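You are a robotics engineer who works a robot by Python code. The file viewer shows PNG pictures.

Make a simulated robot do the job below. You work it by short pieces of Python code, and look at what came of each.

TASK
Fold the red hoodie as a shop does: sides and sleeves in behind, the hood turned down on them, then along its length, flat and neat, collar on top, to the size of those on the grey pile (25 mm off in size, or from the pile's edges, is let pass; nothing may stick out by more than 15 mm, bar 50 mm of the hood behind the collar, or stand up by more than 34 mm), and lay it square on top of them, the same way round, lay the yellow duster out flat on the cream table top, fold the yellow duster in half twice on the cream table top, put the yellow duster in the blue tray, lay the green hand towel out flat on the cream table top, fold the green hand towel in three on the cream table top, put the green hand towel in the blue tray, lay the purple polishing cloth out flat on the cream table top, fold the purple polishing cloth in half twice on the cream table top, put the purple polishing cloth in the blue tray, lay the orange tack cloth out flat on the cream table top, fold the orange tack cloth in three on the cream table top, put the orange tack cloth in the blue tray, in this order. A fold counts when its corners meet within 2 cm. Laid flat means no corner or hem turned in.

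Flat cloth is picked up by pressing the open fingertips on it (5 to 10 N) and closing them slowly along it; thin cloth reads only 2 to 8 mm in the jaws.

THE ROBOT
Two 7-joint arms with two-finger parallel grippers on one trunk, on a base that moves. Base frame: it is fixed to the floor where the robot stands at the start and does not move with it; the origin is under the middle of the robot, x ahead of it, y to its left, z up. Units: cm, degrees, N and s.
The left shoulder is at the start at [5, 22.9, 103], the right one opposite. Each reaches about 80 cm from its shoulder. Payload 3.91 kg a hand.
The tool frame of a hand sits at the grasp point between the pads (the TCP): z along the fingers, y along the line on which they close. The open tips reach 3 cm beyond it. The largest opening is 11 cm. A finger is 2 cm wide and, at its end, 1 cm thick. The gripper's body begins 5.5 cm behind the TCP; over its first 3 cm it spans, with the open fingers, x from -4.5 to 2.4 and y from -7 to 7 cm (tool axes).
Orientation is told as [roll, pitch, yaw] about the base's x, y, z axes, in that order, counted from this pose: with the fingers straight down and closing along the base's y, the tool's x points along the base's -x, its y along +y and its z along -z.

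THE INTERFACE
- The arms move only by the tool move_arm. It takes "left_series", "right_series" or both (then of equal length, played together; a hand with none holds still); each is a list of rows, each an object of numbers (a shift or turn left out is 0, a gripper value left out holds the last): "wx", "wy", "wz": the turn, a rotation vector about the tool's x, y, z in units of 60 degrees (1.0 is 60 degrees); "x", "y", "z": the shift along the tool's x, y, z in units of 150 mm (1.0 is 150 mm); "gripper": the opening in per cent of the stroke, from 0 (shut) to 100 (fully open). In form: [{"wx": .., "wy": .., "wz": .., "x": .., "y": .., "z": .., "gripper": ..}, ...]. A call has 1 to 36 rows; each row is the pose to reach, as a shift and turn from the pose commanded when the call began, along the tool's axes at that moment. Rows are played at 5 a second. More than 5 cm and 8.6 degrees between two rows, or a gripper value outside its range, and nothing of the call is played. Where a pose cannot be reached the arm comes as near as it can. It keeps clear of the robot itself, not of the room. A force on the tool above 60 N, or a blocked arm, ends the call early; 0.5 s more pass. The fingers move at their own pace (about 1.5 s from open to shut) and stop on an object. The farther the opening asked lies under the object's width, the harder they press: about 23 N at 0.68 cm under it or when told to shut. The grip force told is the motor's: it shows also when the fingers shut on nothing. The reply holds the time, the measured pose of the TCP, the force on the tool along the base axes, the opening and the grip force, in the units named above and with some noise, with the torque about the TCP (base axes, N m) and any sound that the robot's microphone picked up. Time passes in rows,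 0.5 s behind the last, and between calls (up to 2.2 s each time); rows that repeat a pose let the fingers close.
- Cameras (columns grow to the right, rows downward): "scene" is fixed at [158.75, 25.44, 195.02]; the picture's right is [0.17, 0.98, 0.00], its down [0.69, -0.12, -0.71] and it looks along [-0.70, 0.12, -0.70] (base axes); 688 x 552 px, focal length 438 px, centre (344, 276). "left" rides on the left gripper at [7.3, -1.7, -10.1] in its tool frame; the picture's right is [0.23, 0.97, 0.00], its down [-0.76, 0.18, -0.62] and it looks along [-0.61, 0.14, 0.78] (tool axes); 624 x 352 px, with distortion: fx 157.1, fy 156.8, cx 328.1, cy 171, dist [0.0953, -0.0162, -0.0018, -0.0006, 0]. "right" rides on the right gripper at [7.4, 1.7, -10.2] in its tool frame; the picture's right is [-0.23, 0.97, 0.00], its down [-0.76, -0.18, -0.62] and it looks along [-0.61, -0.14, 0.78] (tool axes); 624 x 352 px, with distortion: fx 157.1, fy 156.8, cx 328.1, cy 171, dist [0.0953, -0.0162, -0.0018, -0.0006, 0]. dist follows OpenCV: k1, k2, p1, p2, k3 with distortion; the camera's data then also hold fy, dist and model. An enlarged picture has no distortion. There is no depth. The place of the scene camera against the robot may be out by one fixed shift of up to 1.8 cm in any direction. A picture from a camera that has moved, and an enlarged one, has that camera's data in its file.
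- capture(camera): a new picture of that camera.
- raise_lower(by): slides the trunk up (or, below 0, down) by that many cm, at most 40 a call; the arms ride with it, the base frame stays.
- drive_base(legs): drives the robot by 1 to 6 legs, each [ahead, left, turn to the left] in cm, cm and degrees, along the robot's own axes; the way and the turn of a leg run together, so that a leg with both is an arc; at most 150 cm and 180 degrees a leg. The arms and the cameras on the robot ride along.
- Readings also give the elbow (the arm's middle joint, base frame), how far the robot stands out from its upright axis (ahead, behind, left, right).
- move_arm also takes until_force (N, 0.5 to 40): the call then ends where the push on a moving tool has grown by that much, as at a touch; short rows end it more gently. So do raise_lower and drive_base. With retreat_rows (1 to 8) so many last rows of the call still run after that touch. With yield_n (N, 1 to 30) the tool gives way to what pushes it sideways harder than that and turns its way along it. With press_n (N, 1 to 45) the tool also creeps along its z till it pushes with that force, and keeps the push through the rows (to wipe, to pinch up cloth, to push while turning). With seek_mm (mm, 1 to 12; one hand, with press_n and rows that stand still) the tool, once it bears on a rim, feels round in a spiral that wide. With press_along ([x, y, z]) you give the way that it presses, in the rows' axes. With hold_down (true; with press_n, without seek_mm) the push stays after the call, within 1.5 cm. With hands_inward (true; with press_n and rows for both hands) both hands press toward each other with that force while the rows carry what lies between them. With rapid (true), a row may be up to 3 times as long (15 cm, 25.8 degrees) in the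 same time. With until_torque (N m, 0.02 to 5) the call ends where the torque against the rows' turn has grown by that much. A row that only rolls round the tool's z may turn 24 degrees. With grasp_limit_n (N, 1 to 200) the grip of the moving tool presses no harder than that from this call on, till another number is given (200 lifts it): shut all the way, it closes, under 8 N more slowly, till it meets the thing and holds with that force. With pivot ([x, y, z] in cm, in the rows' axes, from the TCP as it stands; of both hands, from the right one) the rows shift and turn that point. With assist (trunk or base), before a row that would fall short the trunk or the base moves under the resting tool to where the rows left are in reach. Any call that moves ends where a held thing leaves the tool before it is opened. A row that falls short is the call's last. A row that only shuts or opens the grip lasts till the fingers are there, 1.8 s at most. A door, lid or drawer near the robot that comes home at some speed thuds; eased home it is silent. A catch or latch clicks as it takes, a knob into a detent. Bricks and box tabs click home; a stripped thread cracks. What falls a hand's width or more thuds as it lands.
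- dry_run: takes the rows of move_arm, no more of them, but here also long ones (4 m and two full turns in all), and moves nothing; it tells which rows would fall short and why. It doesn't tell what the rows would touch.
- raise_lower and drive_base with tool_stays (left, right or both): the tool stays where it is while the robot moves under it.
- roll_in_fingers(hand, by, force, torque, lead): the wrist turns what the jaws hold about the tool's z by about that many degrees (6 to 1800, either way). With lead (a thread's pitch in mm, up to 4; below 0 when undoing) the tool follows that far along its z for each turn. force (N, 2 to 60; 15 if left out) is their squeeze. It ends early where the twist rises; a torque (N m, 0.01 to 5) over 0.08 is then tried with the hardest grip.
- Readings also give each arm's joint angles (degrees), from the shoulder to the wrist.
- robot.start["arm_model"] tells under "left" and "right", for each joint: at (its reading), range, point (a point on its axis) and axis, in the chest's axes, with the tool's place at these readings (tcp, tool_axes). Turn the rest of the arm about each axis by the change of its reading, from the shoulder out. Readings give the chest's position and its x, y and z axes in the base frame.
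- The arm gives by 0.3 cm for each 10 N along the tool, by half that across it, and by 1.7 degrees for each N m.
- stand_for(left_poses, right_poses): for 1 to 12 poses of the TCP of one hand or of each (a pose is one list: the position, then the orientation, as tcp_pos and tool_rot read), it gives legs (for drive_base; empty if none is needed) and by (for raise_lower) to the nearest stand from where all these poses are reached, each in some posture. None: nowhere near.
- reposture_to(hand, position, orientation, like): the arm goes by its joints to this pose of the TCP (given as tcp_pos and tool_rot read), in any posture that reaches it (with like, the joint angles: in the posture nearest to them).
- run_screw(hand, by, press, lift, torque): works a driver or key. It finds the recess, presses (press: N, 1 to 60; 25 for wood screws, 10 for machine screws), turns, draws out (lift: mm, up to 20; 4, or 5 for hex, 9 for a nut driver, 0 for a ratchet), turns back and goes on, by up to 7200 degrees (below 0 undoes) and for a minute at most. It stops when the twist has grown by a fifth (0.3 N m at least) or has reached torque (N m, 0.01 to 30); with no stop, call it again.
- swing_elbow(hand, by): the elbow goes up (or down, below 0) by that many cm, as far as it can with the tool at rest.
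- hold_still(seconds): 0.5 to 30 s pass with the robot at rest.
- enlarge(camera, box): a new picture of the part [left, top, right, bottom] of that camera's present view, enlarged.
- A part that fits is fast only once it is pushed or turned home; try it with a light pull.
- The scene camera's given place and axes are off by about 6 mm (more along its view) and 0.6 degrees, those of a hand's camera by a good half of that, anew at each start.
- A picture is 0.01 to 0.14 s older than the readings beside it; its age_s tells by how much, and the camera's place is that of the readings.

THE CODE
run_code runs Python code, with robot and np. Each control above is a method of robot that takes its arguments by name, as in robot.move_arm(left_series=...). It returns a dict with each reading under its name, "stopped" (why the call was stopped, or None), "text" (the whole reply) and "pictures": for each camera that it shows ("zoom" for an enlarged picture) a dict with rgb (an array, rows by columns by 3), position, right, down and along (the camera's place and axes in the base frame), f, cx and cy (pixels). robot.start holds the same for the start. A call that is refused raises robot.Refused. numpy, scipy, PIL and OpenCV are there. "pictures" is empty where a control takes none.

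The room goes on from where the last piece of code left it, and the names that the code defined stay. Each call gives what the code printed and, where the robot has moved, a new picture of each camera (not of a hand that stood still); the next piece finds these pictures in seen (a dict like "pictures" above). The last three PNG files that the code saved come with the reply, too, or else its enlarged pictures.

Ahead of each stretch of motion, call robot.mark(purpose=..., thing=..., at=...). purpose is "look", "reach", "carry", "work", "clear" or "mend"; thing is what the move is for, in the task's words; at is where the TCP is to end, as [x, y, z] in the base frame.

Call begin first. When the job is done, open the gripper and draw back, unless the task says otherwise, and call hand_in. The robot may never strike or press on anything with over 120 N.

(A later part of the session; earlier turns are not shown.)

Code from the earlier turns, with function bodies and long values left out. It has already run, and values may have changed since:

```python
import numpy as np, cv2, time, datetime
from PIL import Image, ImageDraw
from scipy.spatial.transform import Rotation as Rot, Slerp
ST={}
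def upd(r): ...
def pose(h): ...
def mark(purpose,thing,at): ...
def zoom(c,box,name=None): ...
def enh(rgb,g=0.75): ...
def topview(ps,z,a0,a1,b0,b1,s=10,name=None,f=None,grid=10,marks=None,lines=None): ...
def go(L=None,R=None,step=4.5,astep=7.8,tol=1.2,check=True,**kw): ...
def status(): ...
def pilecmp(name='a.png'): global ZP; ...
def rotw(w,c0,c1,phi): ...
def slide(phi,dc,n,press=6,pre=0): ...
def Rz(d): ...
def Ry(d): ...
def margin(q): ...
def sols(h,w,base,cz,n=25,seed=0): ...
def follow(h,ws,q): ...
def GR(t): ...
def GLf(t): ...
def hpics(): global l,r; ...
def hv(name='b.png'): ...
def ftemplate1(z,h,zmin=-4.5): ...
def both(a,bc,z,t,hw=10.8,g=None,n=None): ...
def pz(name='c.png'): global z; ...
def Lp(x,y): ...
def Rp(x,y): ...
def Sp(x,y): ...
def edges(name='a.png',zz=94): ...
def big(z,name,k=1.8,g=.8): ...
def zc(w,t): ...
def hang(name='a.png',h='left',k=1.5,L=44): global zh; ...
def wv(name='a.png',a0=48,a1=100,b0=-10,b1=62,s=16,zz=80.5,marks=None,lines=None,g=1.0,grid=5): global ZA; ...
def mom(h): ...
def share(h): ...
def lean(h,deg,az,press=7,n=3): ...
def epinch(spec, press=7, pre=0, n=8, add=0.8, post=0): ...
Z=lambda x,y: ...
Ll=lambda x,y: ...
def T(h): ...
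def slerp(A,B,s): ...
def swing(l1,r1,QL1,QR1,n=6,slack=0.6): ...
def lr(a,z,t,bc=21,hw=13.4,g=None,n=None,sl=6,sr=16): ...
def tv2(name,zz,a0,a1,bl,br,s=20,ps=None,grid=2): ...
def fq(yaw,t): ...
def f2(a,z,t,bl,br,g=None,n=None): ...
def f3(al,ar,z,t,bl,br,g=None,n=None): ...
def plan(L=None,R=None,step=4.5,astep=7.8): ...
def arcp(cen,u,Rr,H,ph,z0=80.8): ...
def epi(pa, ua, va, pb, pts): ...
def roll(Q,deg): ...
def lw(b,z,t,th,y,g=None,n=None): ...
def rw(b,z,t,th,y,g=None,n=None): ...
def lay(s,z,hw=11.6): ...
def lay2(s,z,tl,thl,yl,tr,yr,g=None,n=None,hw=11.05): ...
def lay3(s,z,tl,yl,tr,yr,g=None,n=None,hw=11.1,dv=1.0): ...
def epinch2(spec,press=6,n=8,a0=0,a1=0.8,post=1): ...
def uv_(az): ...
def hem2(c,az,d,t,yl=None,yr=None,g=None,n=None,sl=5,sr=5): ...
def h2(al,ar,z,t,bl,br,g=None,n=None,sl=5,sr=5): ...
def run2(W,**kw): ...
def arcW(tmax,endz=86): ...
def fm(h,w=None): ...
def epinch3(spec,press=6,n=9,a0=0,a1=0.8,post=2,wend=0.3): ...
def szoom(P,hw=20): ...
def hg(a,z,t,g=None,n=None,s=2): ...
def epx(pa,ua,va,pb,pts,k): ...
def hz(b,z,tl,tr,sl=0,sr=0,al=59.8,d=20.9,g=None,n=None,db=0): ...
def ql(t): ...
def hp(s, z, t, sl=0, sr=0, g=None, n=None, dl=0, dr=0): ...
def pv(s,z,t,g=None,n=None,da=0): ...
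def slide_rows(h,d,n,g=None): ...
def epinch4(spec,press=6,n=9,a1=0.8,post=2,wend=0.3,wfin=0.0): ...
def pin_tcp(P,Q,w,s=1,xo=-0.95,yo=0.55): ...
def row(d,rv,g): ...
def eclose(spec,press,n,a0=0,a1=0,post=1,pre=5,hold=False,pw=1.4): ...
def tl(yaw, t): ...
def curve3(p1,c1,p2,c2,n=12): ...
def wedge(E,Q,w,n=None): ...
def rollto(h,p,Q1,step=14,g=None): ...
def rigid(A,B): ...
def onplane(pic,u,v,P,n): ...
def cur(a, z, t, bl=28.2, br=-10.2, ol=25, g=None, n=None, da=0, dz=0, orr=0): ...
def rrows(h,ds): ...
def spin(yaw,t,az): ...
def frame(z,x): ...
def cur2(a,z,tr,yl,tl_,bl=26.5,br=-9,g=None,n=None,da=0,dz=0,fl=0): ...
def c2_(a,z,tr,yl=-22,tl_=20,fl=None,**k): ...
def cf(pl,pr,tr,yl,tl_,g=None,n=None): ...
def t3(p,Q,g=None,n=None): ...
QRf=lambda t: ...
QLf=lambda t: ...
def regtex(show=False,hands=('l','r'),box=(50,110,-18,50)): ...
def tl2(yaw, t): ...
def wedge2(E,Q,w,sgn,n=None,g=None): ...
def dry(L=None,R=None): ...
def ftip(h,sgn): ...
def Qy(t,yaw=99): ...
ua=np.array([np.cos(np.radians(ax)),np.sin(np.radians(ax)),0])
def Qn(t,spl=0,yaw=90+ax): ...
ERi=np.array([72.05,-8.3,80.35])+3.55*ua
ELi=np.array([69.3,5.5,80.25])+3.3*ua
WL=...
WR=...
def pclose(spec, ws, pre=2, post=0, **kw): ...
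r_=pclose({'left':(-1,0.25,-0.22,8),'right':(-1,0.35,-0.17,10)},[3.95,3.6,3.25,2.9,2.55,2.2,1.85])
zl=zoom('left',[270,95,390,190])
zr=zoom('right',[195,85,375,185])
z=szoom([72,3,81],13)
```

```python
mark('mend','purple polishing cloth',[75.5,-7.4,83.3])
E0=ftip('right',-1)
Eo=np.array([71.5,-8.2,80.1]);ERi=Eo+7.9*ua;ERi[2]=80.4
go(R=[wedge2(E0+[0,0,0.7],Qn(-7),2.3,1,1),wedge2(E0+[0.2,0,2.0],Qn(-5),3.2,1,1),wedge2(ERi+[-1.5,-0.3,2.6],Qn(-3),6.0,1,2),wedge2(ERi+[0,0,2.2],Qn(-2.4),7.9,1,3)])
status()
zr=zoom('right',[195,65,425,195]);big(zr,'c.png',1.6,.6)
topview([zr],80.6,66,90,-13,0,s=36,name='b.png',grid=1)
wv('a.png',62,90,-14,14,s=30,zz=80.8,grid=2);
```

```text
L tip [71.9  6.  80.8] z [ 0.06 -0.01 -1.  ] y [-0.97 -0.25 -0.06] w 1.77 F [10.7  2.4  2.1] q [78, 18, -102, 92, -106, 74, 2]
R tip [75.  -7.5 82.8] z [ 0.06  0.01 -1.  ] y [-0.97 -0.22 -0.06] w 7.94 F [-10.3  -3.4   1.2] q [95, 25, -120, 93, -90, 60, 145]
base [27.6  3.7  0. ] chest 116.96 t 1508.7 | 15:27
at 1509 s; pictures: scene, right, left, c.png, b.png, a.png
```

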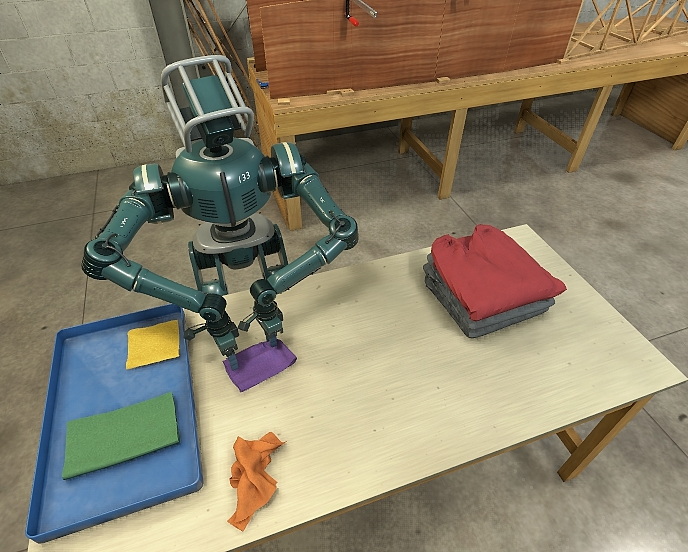

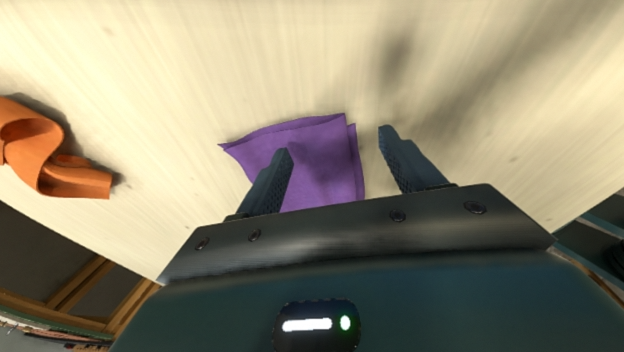

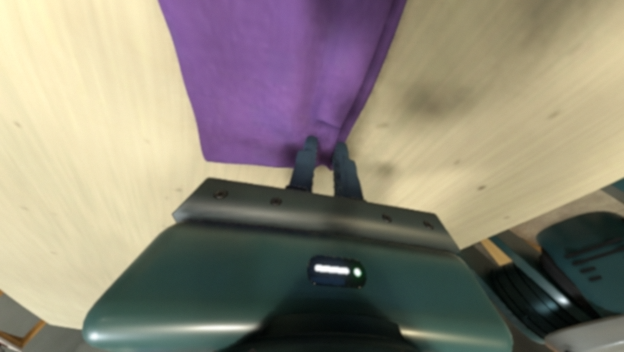

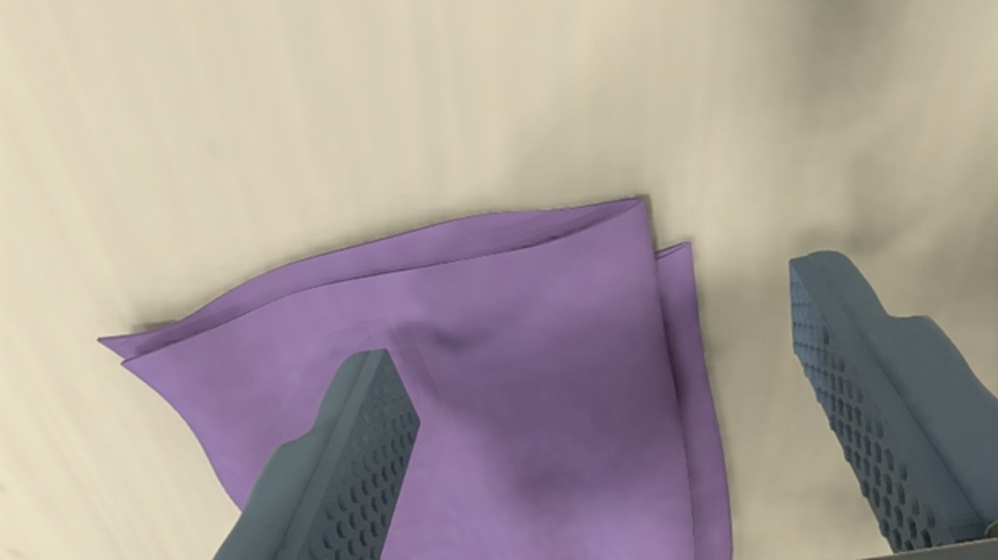

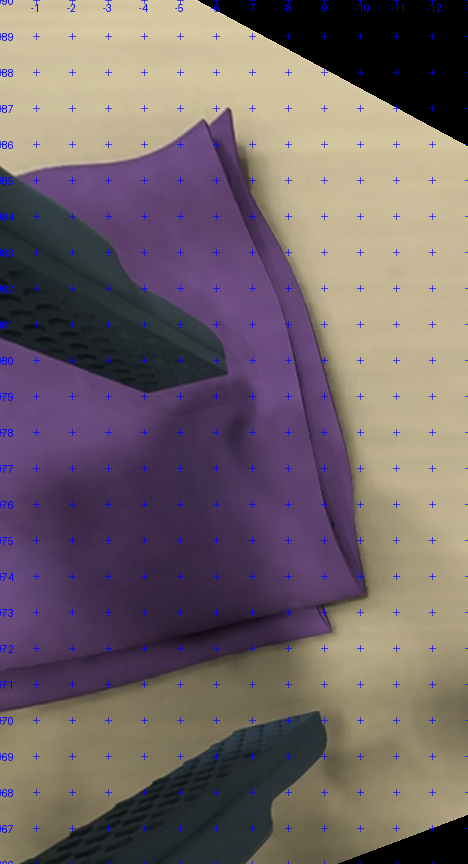

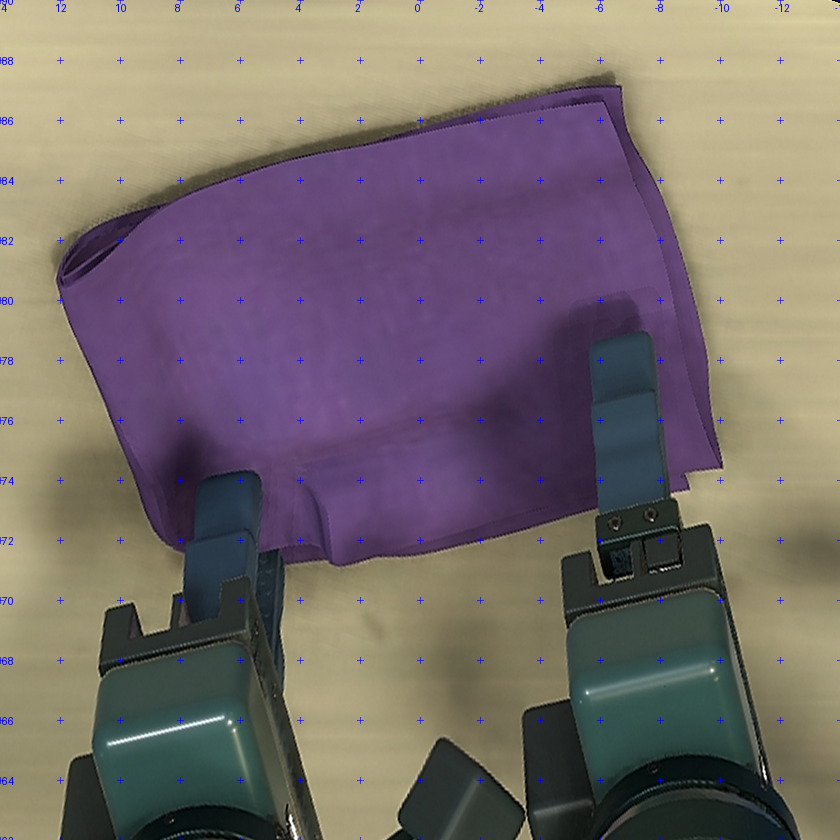

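```python
pr,Qr=pose('right');El=ftip('left',-1);print(El,ST['left_width'])
wl=ST['left_width']
WR=[(pr+[-0.9,-0.7,0],Qn(-2.4),None,2),(pr+[-0.3,-0.6,0],Qn(-2.4),None,2)]
WL=[wedge2(El+[-0.1,-0.05,0.0],Qn(-5.6,5.5),wl,1,2),wedge2(El+[-0.1,-0.05,0.0],Qn(-5.6,5.5),wl,1,2)]
WL=[(p,Q,None,n) for p,Q,g,n in WL]
go(L=WL,R=WR)
status()
z=szoom([72,0,92],22); big(z,'c.png',1.4,.6)
zl=zoom('left',[270,95,390,190]);big(zl,'b.png',1.4,.6)
```

```text
[72.82352273  6.239157   80.39522831] 1.77
L tip [71.6  5.7 80.9] z [ 0.14 -0.07 -0.99] y [-0.98 -0.17 -0.13] w 1.79 F [-1.3  1.5  7.1] q [78, 21, -103, 98, -112, 70, 2]
R tip [75.1 -8.  83. ] z [ 0.01  0.   -1.  ] y [-0.98 -0.19 -0.01] w 7.94 F [-0.4 -0.5 -0.3] q [94, 25, -119, 91, -87, 62, 144]
base [27.6  3.7  0. ] chest 116.96 t 1509.9 | 15:27
at 1510 s; pictures: scene, right, left, c.png, b.png
```

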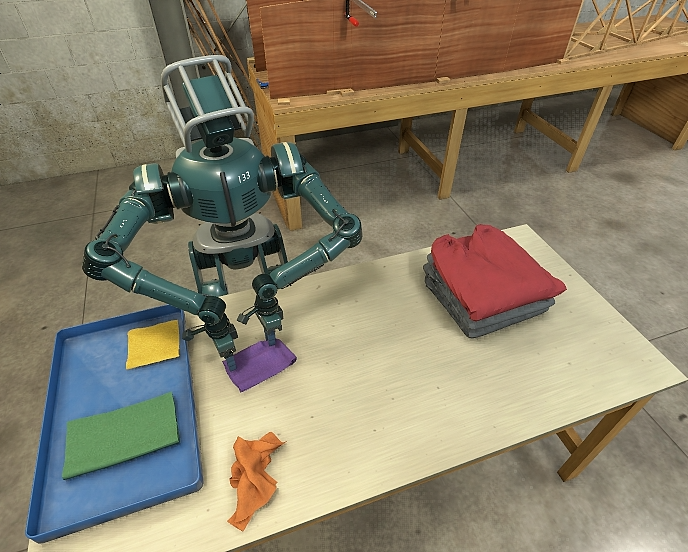

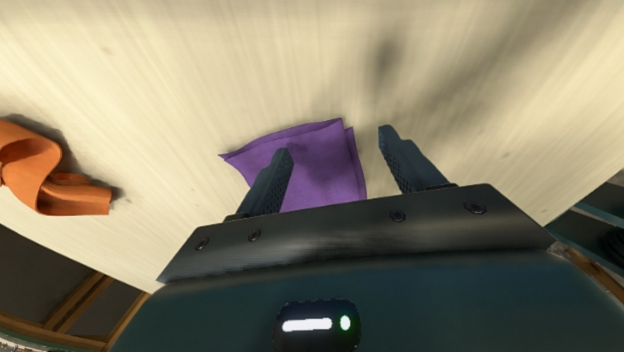

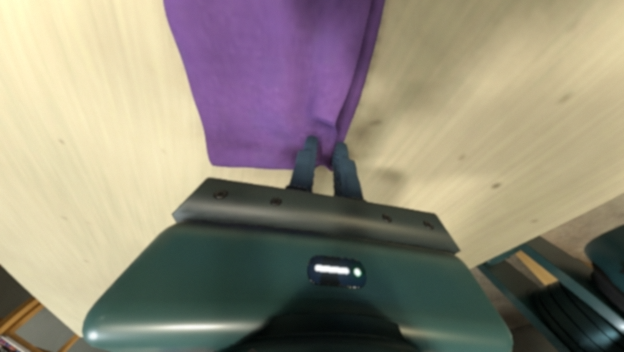

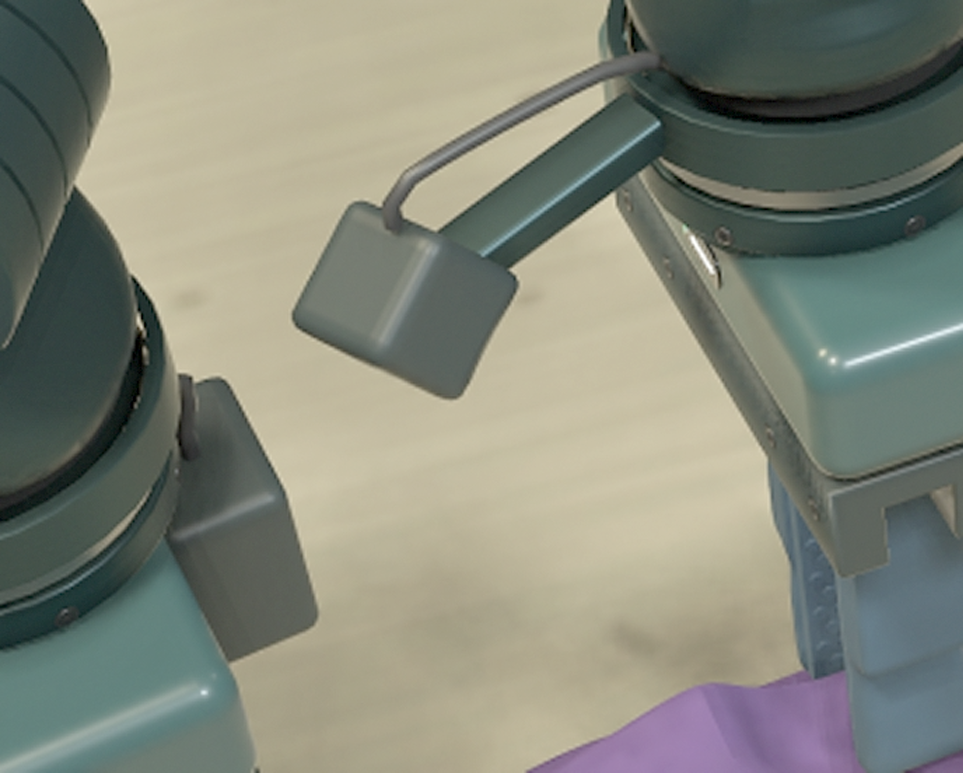

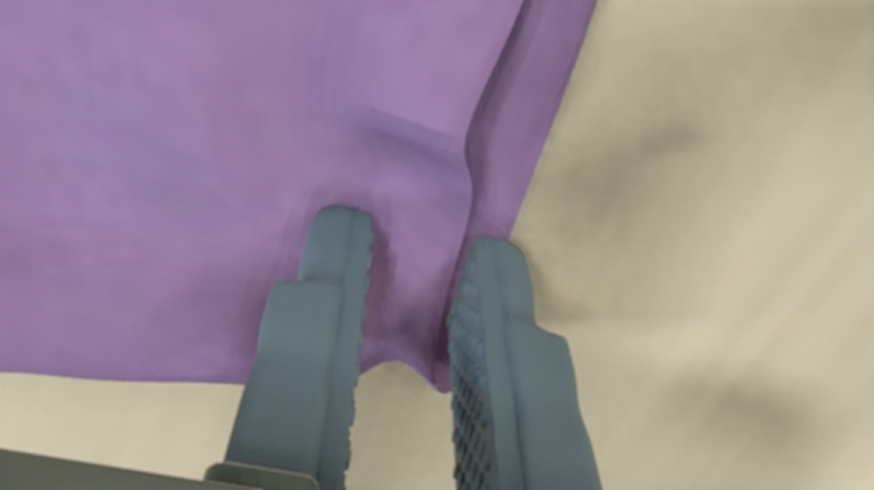

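```python
E0=ftip('left',-1)
ELi=np.array([76.1,8.0,80.3]);ERi=np.array([79.3,-6.35,80.4])
WL=[wedge2(E0+[0,0.1,0.7],Qn(-6,5),2.4,1,1),wedge2(E0+[0.2,0.3,2.2],Qn(-5,4),3.3,1,1),wedge2(ELi+[-1.5,-0.3,3.0],Qn(-3,3),6.0,1,2),wedge2(ELi+[0,0,2.7],Qn(-2.0,3),7.5,1,3)]
WR=[wedge2(ERi+[0,0,2.1],Qn(-2.3),7.5,1,2)]
go(L=WL,R=WR)
status()
zr=zoom('right',[195,65,425,195]);zl=zoom('left',[205,60,435,200])
tv2('b.png',80.6,64,88,(0,13),(-13,0),s=36,ps=(zl,zr),grid=1)
wv('a.png',56,90,-14,14,s=26,zz=80.8,grid=2);
```

```text
L tip [72.5  7.3 83. ] z [ 0.05 -0.04 -1.  ] y [-0.98 -0.22 -0.04] w 7.55 F [0.  0.  0.3] q [80, 22, -100, 94, -103, 74, -2]
R tip [75.6 -7.1 82.8] z [ 0.04  0.01 -1.  ] y [-0.98 -0.2  -0.04] w 7.55 F [0.  0.1 0.1] q [94, 24, -119, 91, -88, 61, 144]
base [27.6  3.7  0. ] chest 116.95 t 1511.5 | 15:28
at 1512 s; pictures: scene, right, left, b.png, a.png
```

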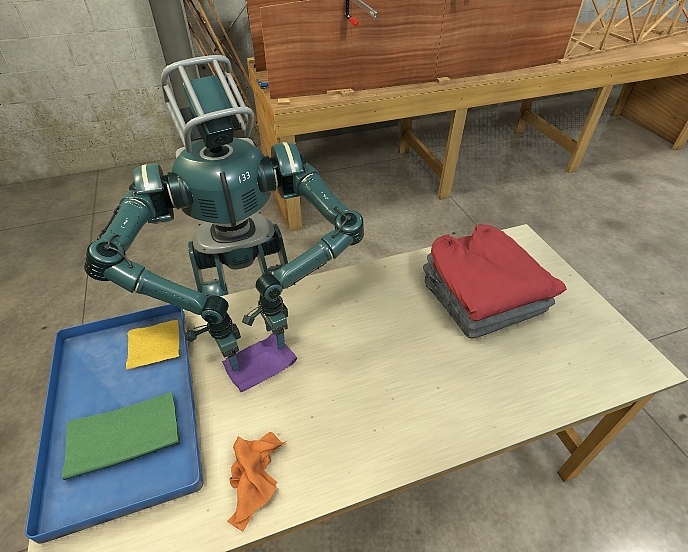

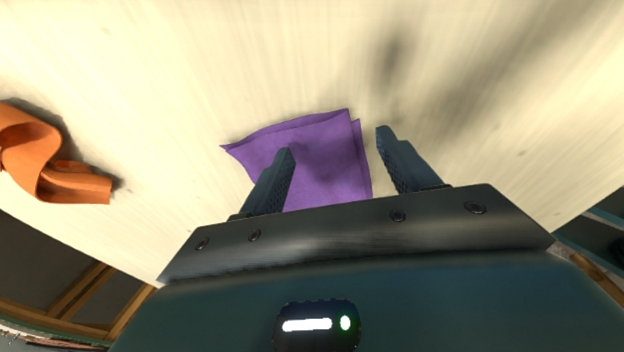

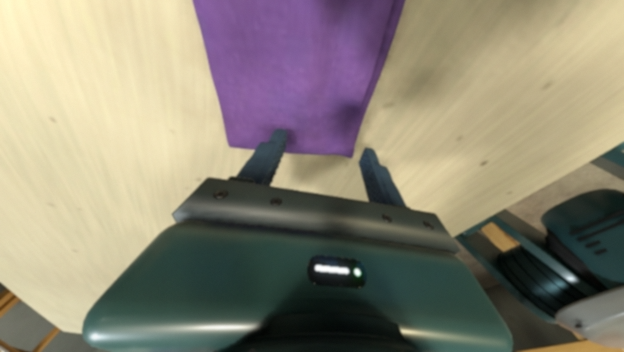

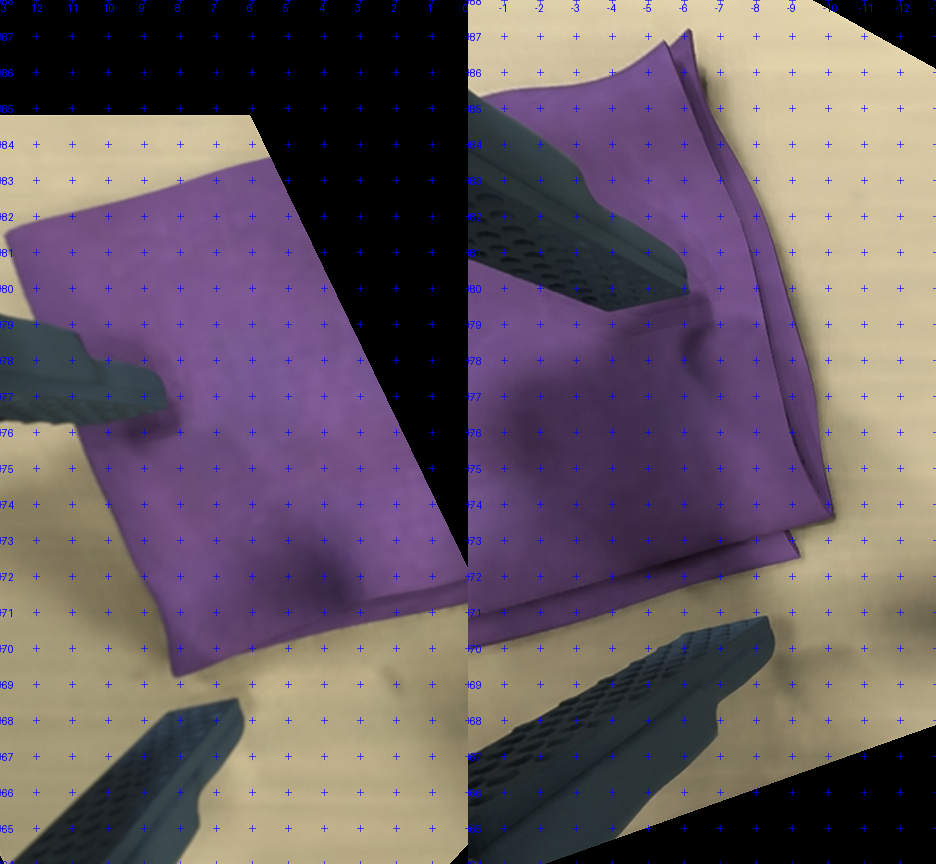

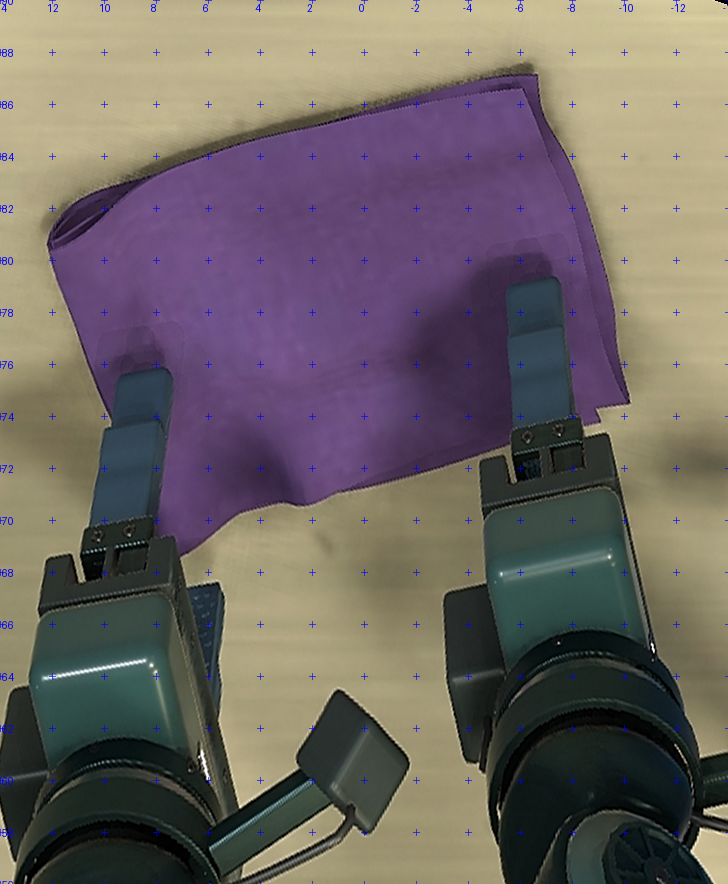

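```python
WL=[wedge2(ELi+[0,0,1.2],Qn(-2.0,3),7.5,1,2),wedge2(ELi+[0,0,-0.35],Qn(-2.0,3),7.5,1,3),wedge2(ELi+[0,0,-0.35],Qn(-2.0,3),7.5,1,1)]
WR=[wedge2(ERi+[0.2,0.1,1.2],Qn(-2.2),7.5,1,2),wedge2(ERi+[0.2,0.1,-0.45],Qn(-2.2),7.5,1,3),wedge2(ERi+[0.2,0.1,-0.45],Qn(-2.2),7.5,1,1)]
go(L=WL,R=WR)
status();print(ST['left_moment'],ST['right_moment'],ftip('left',-1),ftip('left',1),ftip('right',-1),ftip('right',1))
zr=zoom('right',[235,75,425,195]);zl=zoom('left',[235,80,425,200])
Image.fromarray(np.vstack([enh(zl['rgb'],.6),enh(zr['rgb'],.6)])).resize((936,1050)).save('c.png')
```

```text
L tip [72.3  7.2 80.8] z [ 0.05 -0.05 -1.  ] y [-0.98 -0.21 -0.04] w 7.53 F [-1.8  0.1  7.7] q [78, 21, -101, 92, -105, 72, -4]
R tip [75.8 -7.2 80.8] z [ 0.05  0.01 -1.  ] y [-0.98 -0.21 -0.05] w 7.51 F [-1.7 -0.4 12. ] q [92, 23, -120, 88, -90, 59, 144]
base [27.6  3.7  0. ] chest 116.86 t 1512.9 | 15:28
[0.16, -0.22, 0.05] [-0.03, -0.09, 0.02] [76.02498867  7.96138002 80.4650021 ] [68.66185629  6.41668523 80.15020129] [79.4699406  -6.38260042 80.48705103] [72.13349126 -7.94529911 80.12019429]
at 1513 s; pictures: scene, right, left, c.png
```

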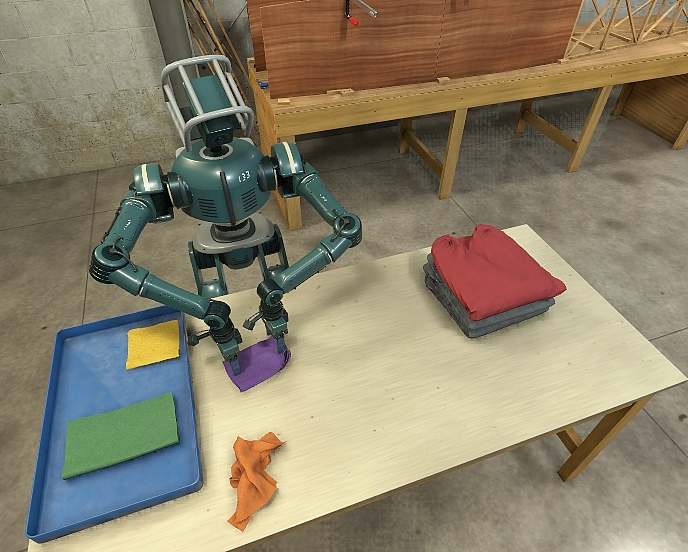

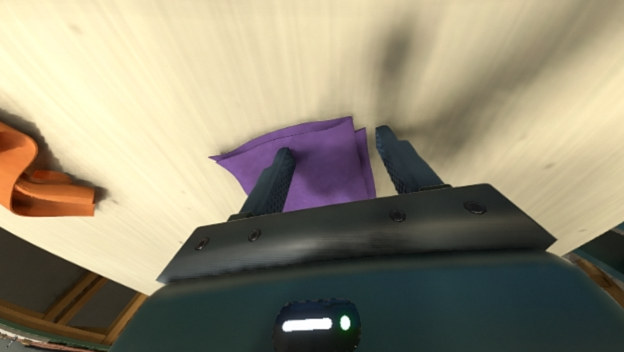

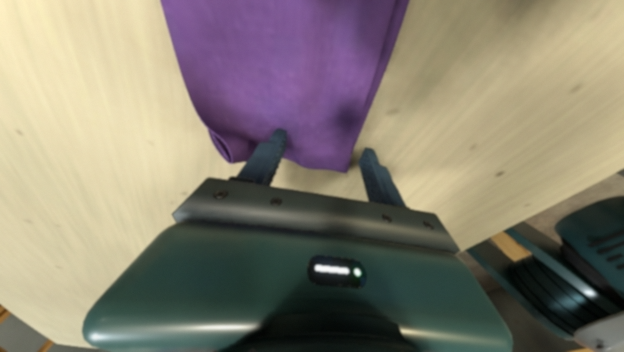

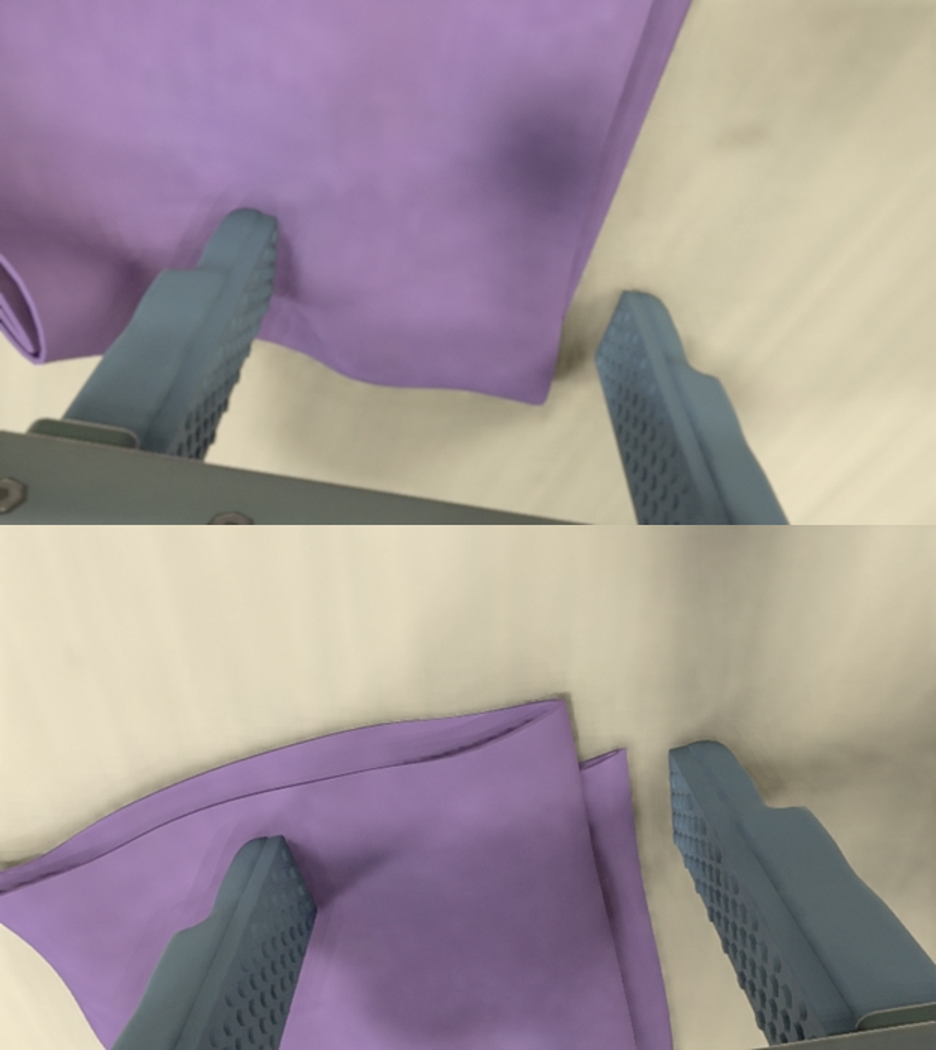

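```python
r_=pclose({'left':(-1,0.36,-0.12,8),'right':(-1,0.38,-0.05,9)},list(np.arange(7.1,2.6,-0.4)),pre=1)
print(r_['stopped'])
status();print(ST['left_moment'],ST['right_moment'],ftip('left',-1),ftip('left',1),ftip('right',-1),ftip('right',1),ST['left_finger_force'],ST['right_finger_force'])
zr=zoom('right',[265,85,405,185]);zl=zoom('left',[260,90,400,200])
Image.fromarray(np.vstack([enh(zl['rgb'],.6),enh(zr['rgb'],.6)])).resize((936,1050)).save('c.png')
wv('a.png',62,90,-14,14,s=30,zz=80.8,grid=2);
```

```text
left l0 2.4 end lean 6.1 y_z end 0.106
right l0 2.8 end lean 6.4 y_z end 0.112
stopped in row 13 (right hand): the held thing left the tool; the commanded pose is now the measured one
L tip [74.5  7.7 80.8] z [ 0.1  -0.04 -0.99] y [-0.98 -0.2  -0.09] w 3.04 F [-0.8 -0.5  1.6] q [78, 21, -101, 90, -107, 71, -5]
R tip [78.1 -6.5 80.8] z [ 0.11  0.02 -0.99] y [-0.97 -0.2  -0.11] w 2.93 F [-0.5 -0.4  2.4] q [91, 22, -120, 86, -92, 58, 144]
base [27.6  3.7  0. ] chest 116.77 t 1516.1 | 15:29
[-0.05, -0.04, -0.01] [-0.01, 0.0, -0.02] [76.04018108  7.97503446 80.43542395] [73.07478262  7.36480337 80.16041481] [79.54911888 -6.14139647 80.48576616] [76.69791587 -6.73755776 80.16932805] 0.3 1.3
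at 1516 s; pictures: scene, right, left, c.png, a.png
```

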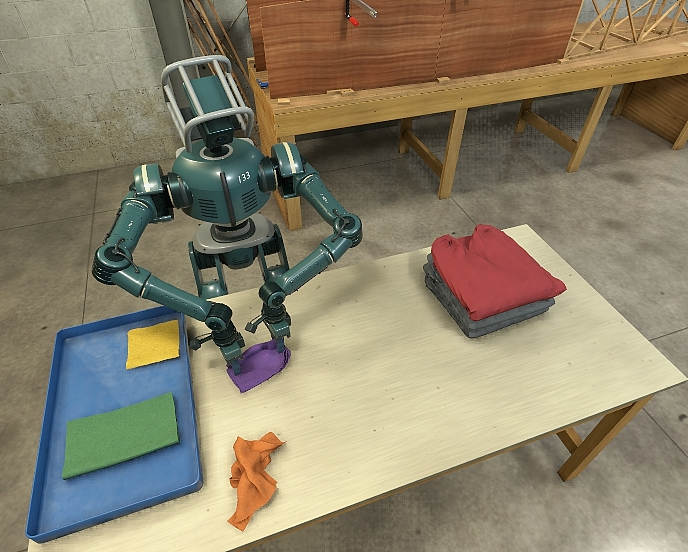

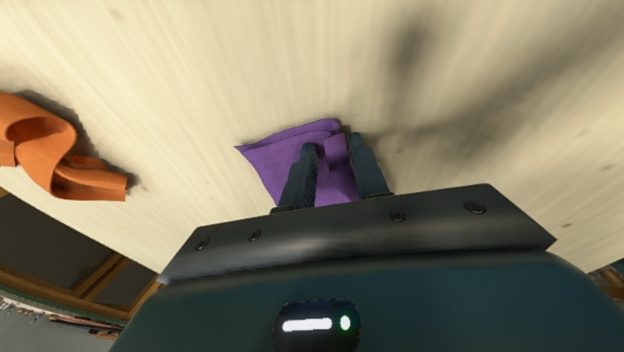

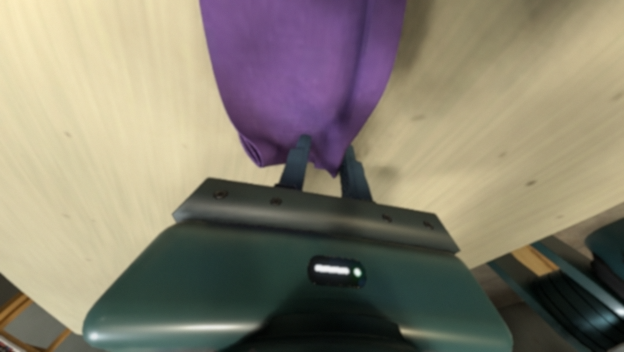

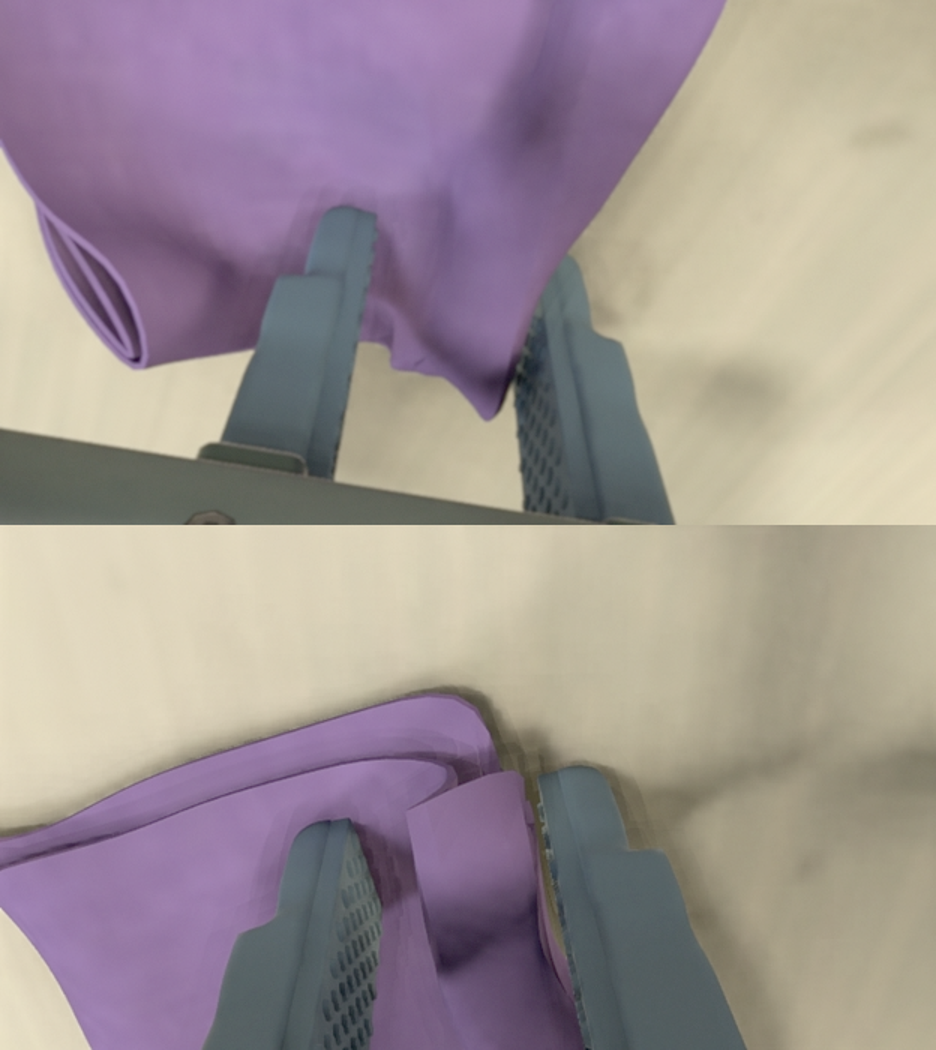

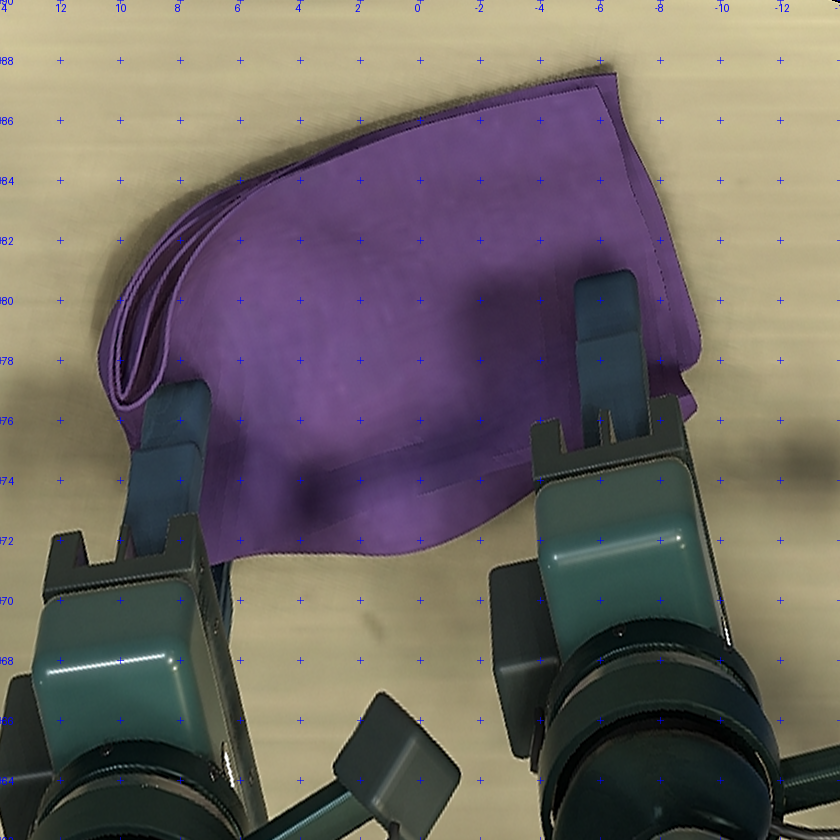

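```python
zr=zoom('right',[305,108,375,168]);big(zr,'a.png',1.8,.5)
zr2=zoom('right',[300,130,385,205]);big(zr2,'b.png',1.8,.5)
z=szoom([78,-8,82],7); big(z,'c.png',1.3,.5)
```

```text
at 1516 s; pictures: a.png, b.png, c.png
```

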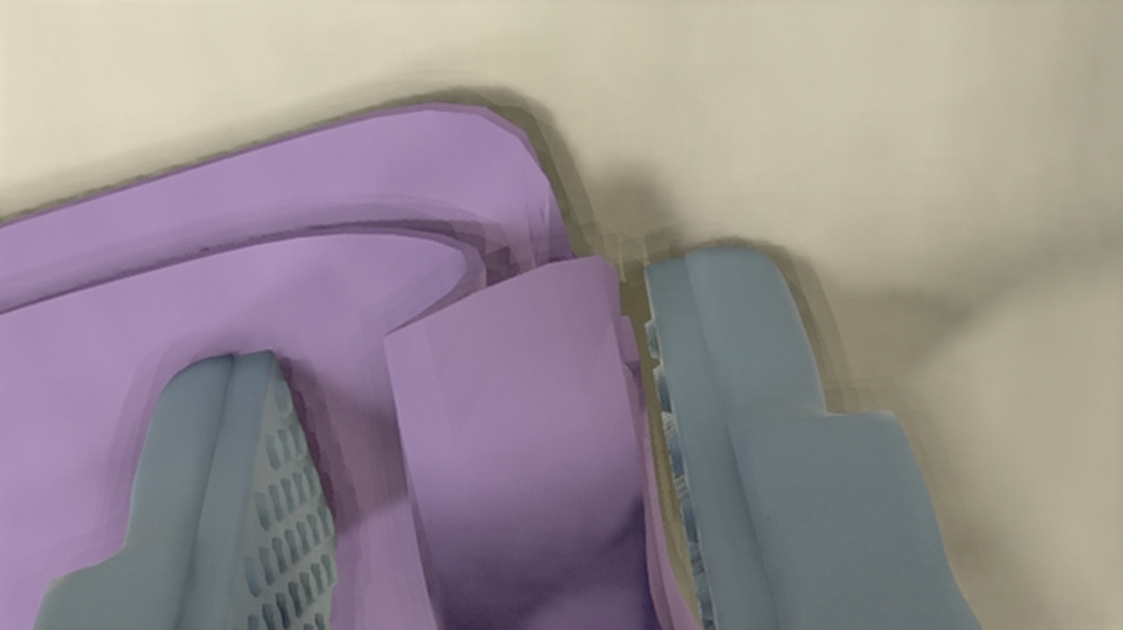

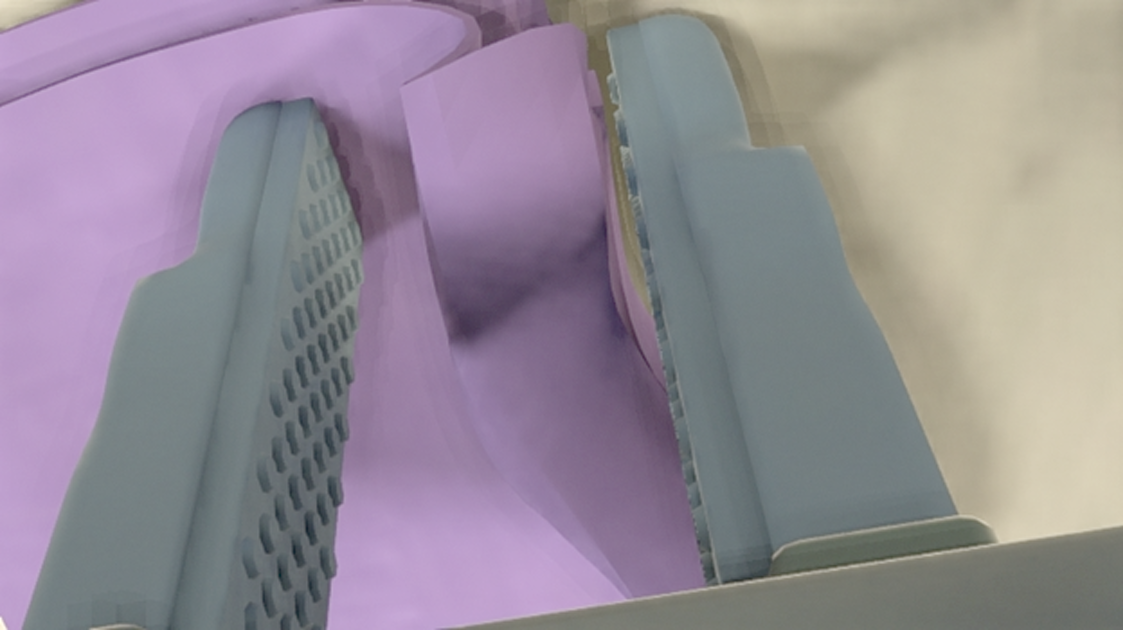

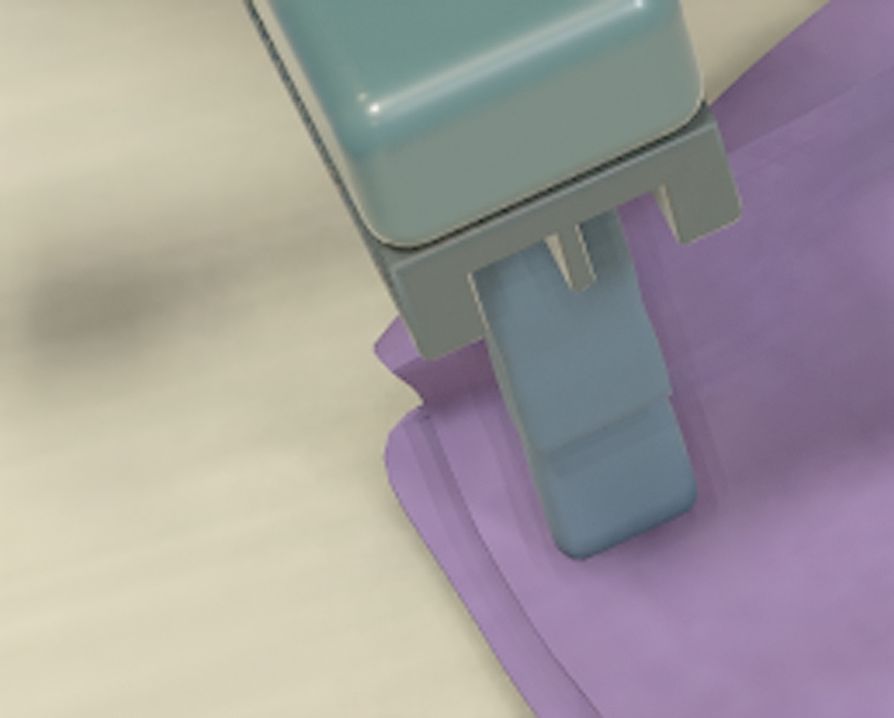

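```python
r_=pclose({'left':(-1,0.33,-0.2,7),'right':(-1,0.36,-0.2,7)},[2.55,2.2],pre=1)
print(r_['stopped'])
r_=upd(robot.move_arm(left_series=[{'gripper':0}]*3,right_series=[{'gripper':0}]*3,grasp_limit_n=9))
print(r_['stopped'])
status();print(ST['left_finger_force'],ST['right_finger_force'])
zr=zoom('right',[275,95,395,185]);zl=zoom('left',[270,100,390,200])
Image.fromarray(np.vstack([enh(zl['rgb'],.6),enh(zr['rgb'],.6)])).resize((936,1050)).save('c.png')
wv('a.png',62,90,-14,14,s=30,zz=80.8,grid=2);
```

```text
left l0 5.2 end lean 6.5 y_z end 0.114
right l0 6.2 end lean 7 y_z end 0.122
None
None
L tip [74.8  7.6 80.8] z [ 0.13 -0.04 -0.99] y [-0.97 -0.19 -0.12] w 1.5 F [-0.8 -1.   6.5] q [78, 21, -102, 90, -108, 71, -4]
R tip [78.4 -6.3 80.9] z [ 0.12  0.03 -0.99] y [-0.97 -0.2  -0.12] w 1.51 F [0.  0.7 6.4] q [91, 22, -119, 85, -93, 57, 144]
base [27.6  3.7  0. ] chest 116.87 t 1519.1 | 15:30
7.6 8.1
at 1519 s; pictures: scene, right, left, c.png, a.png
```

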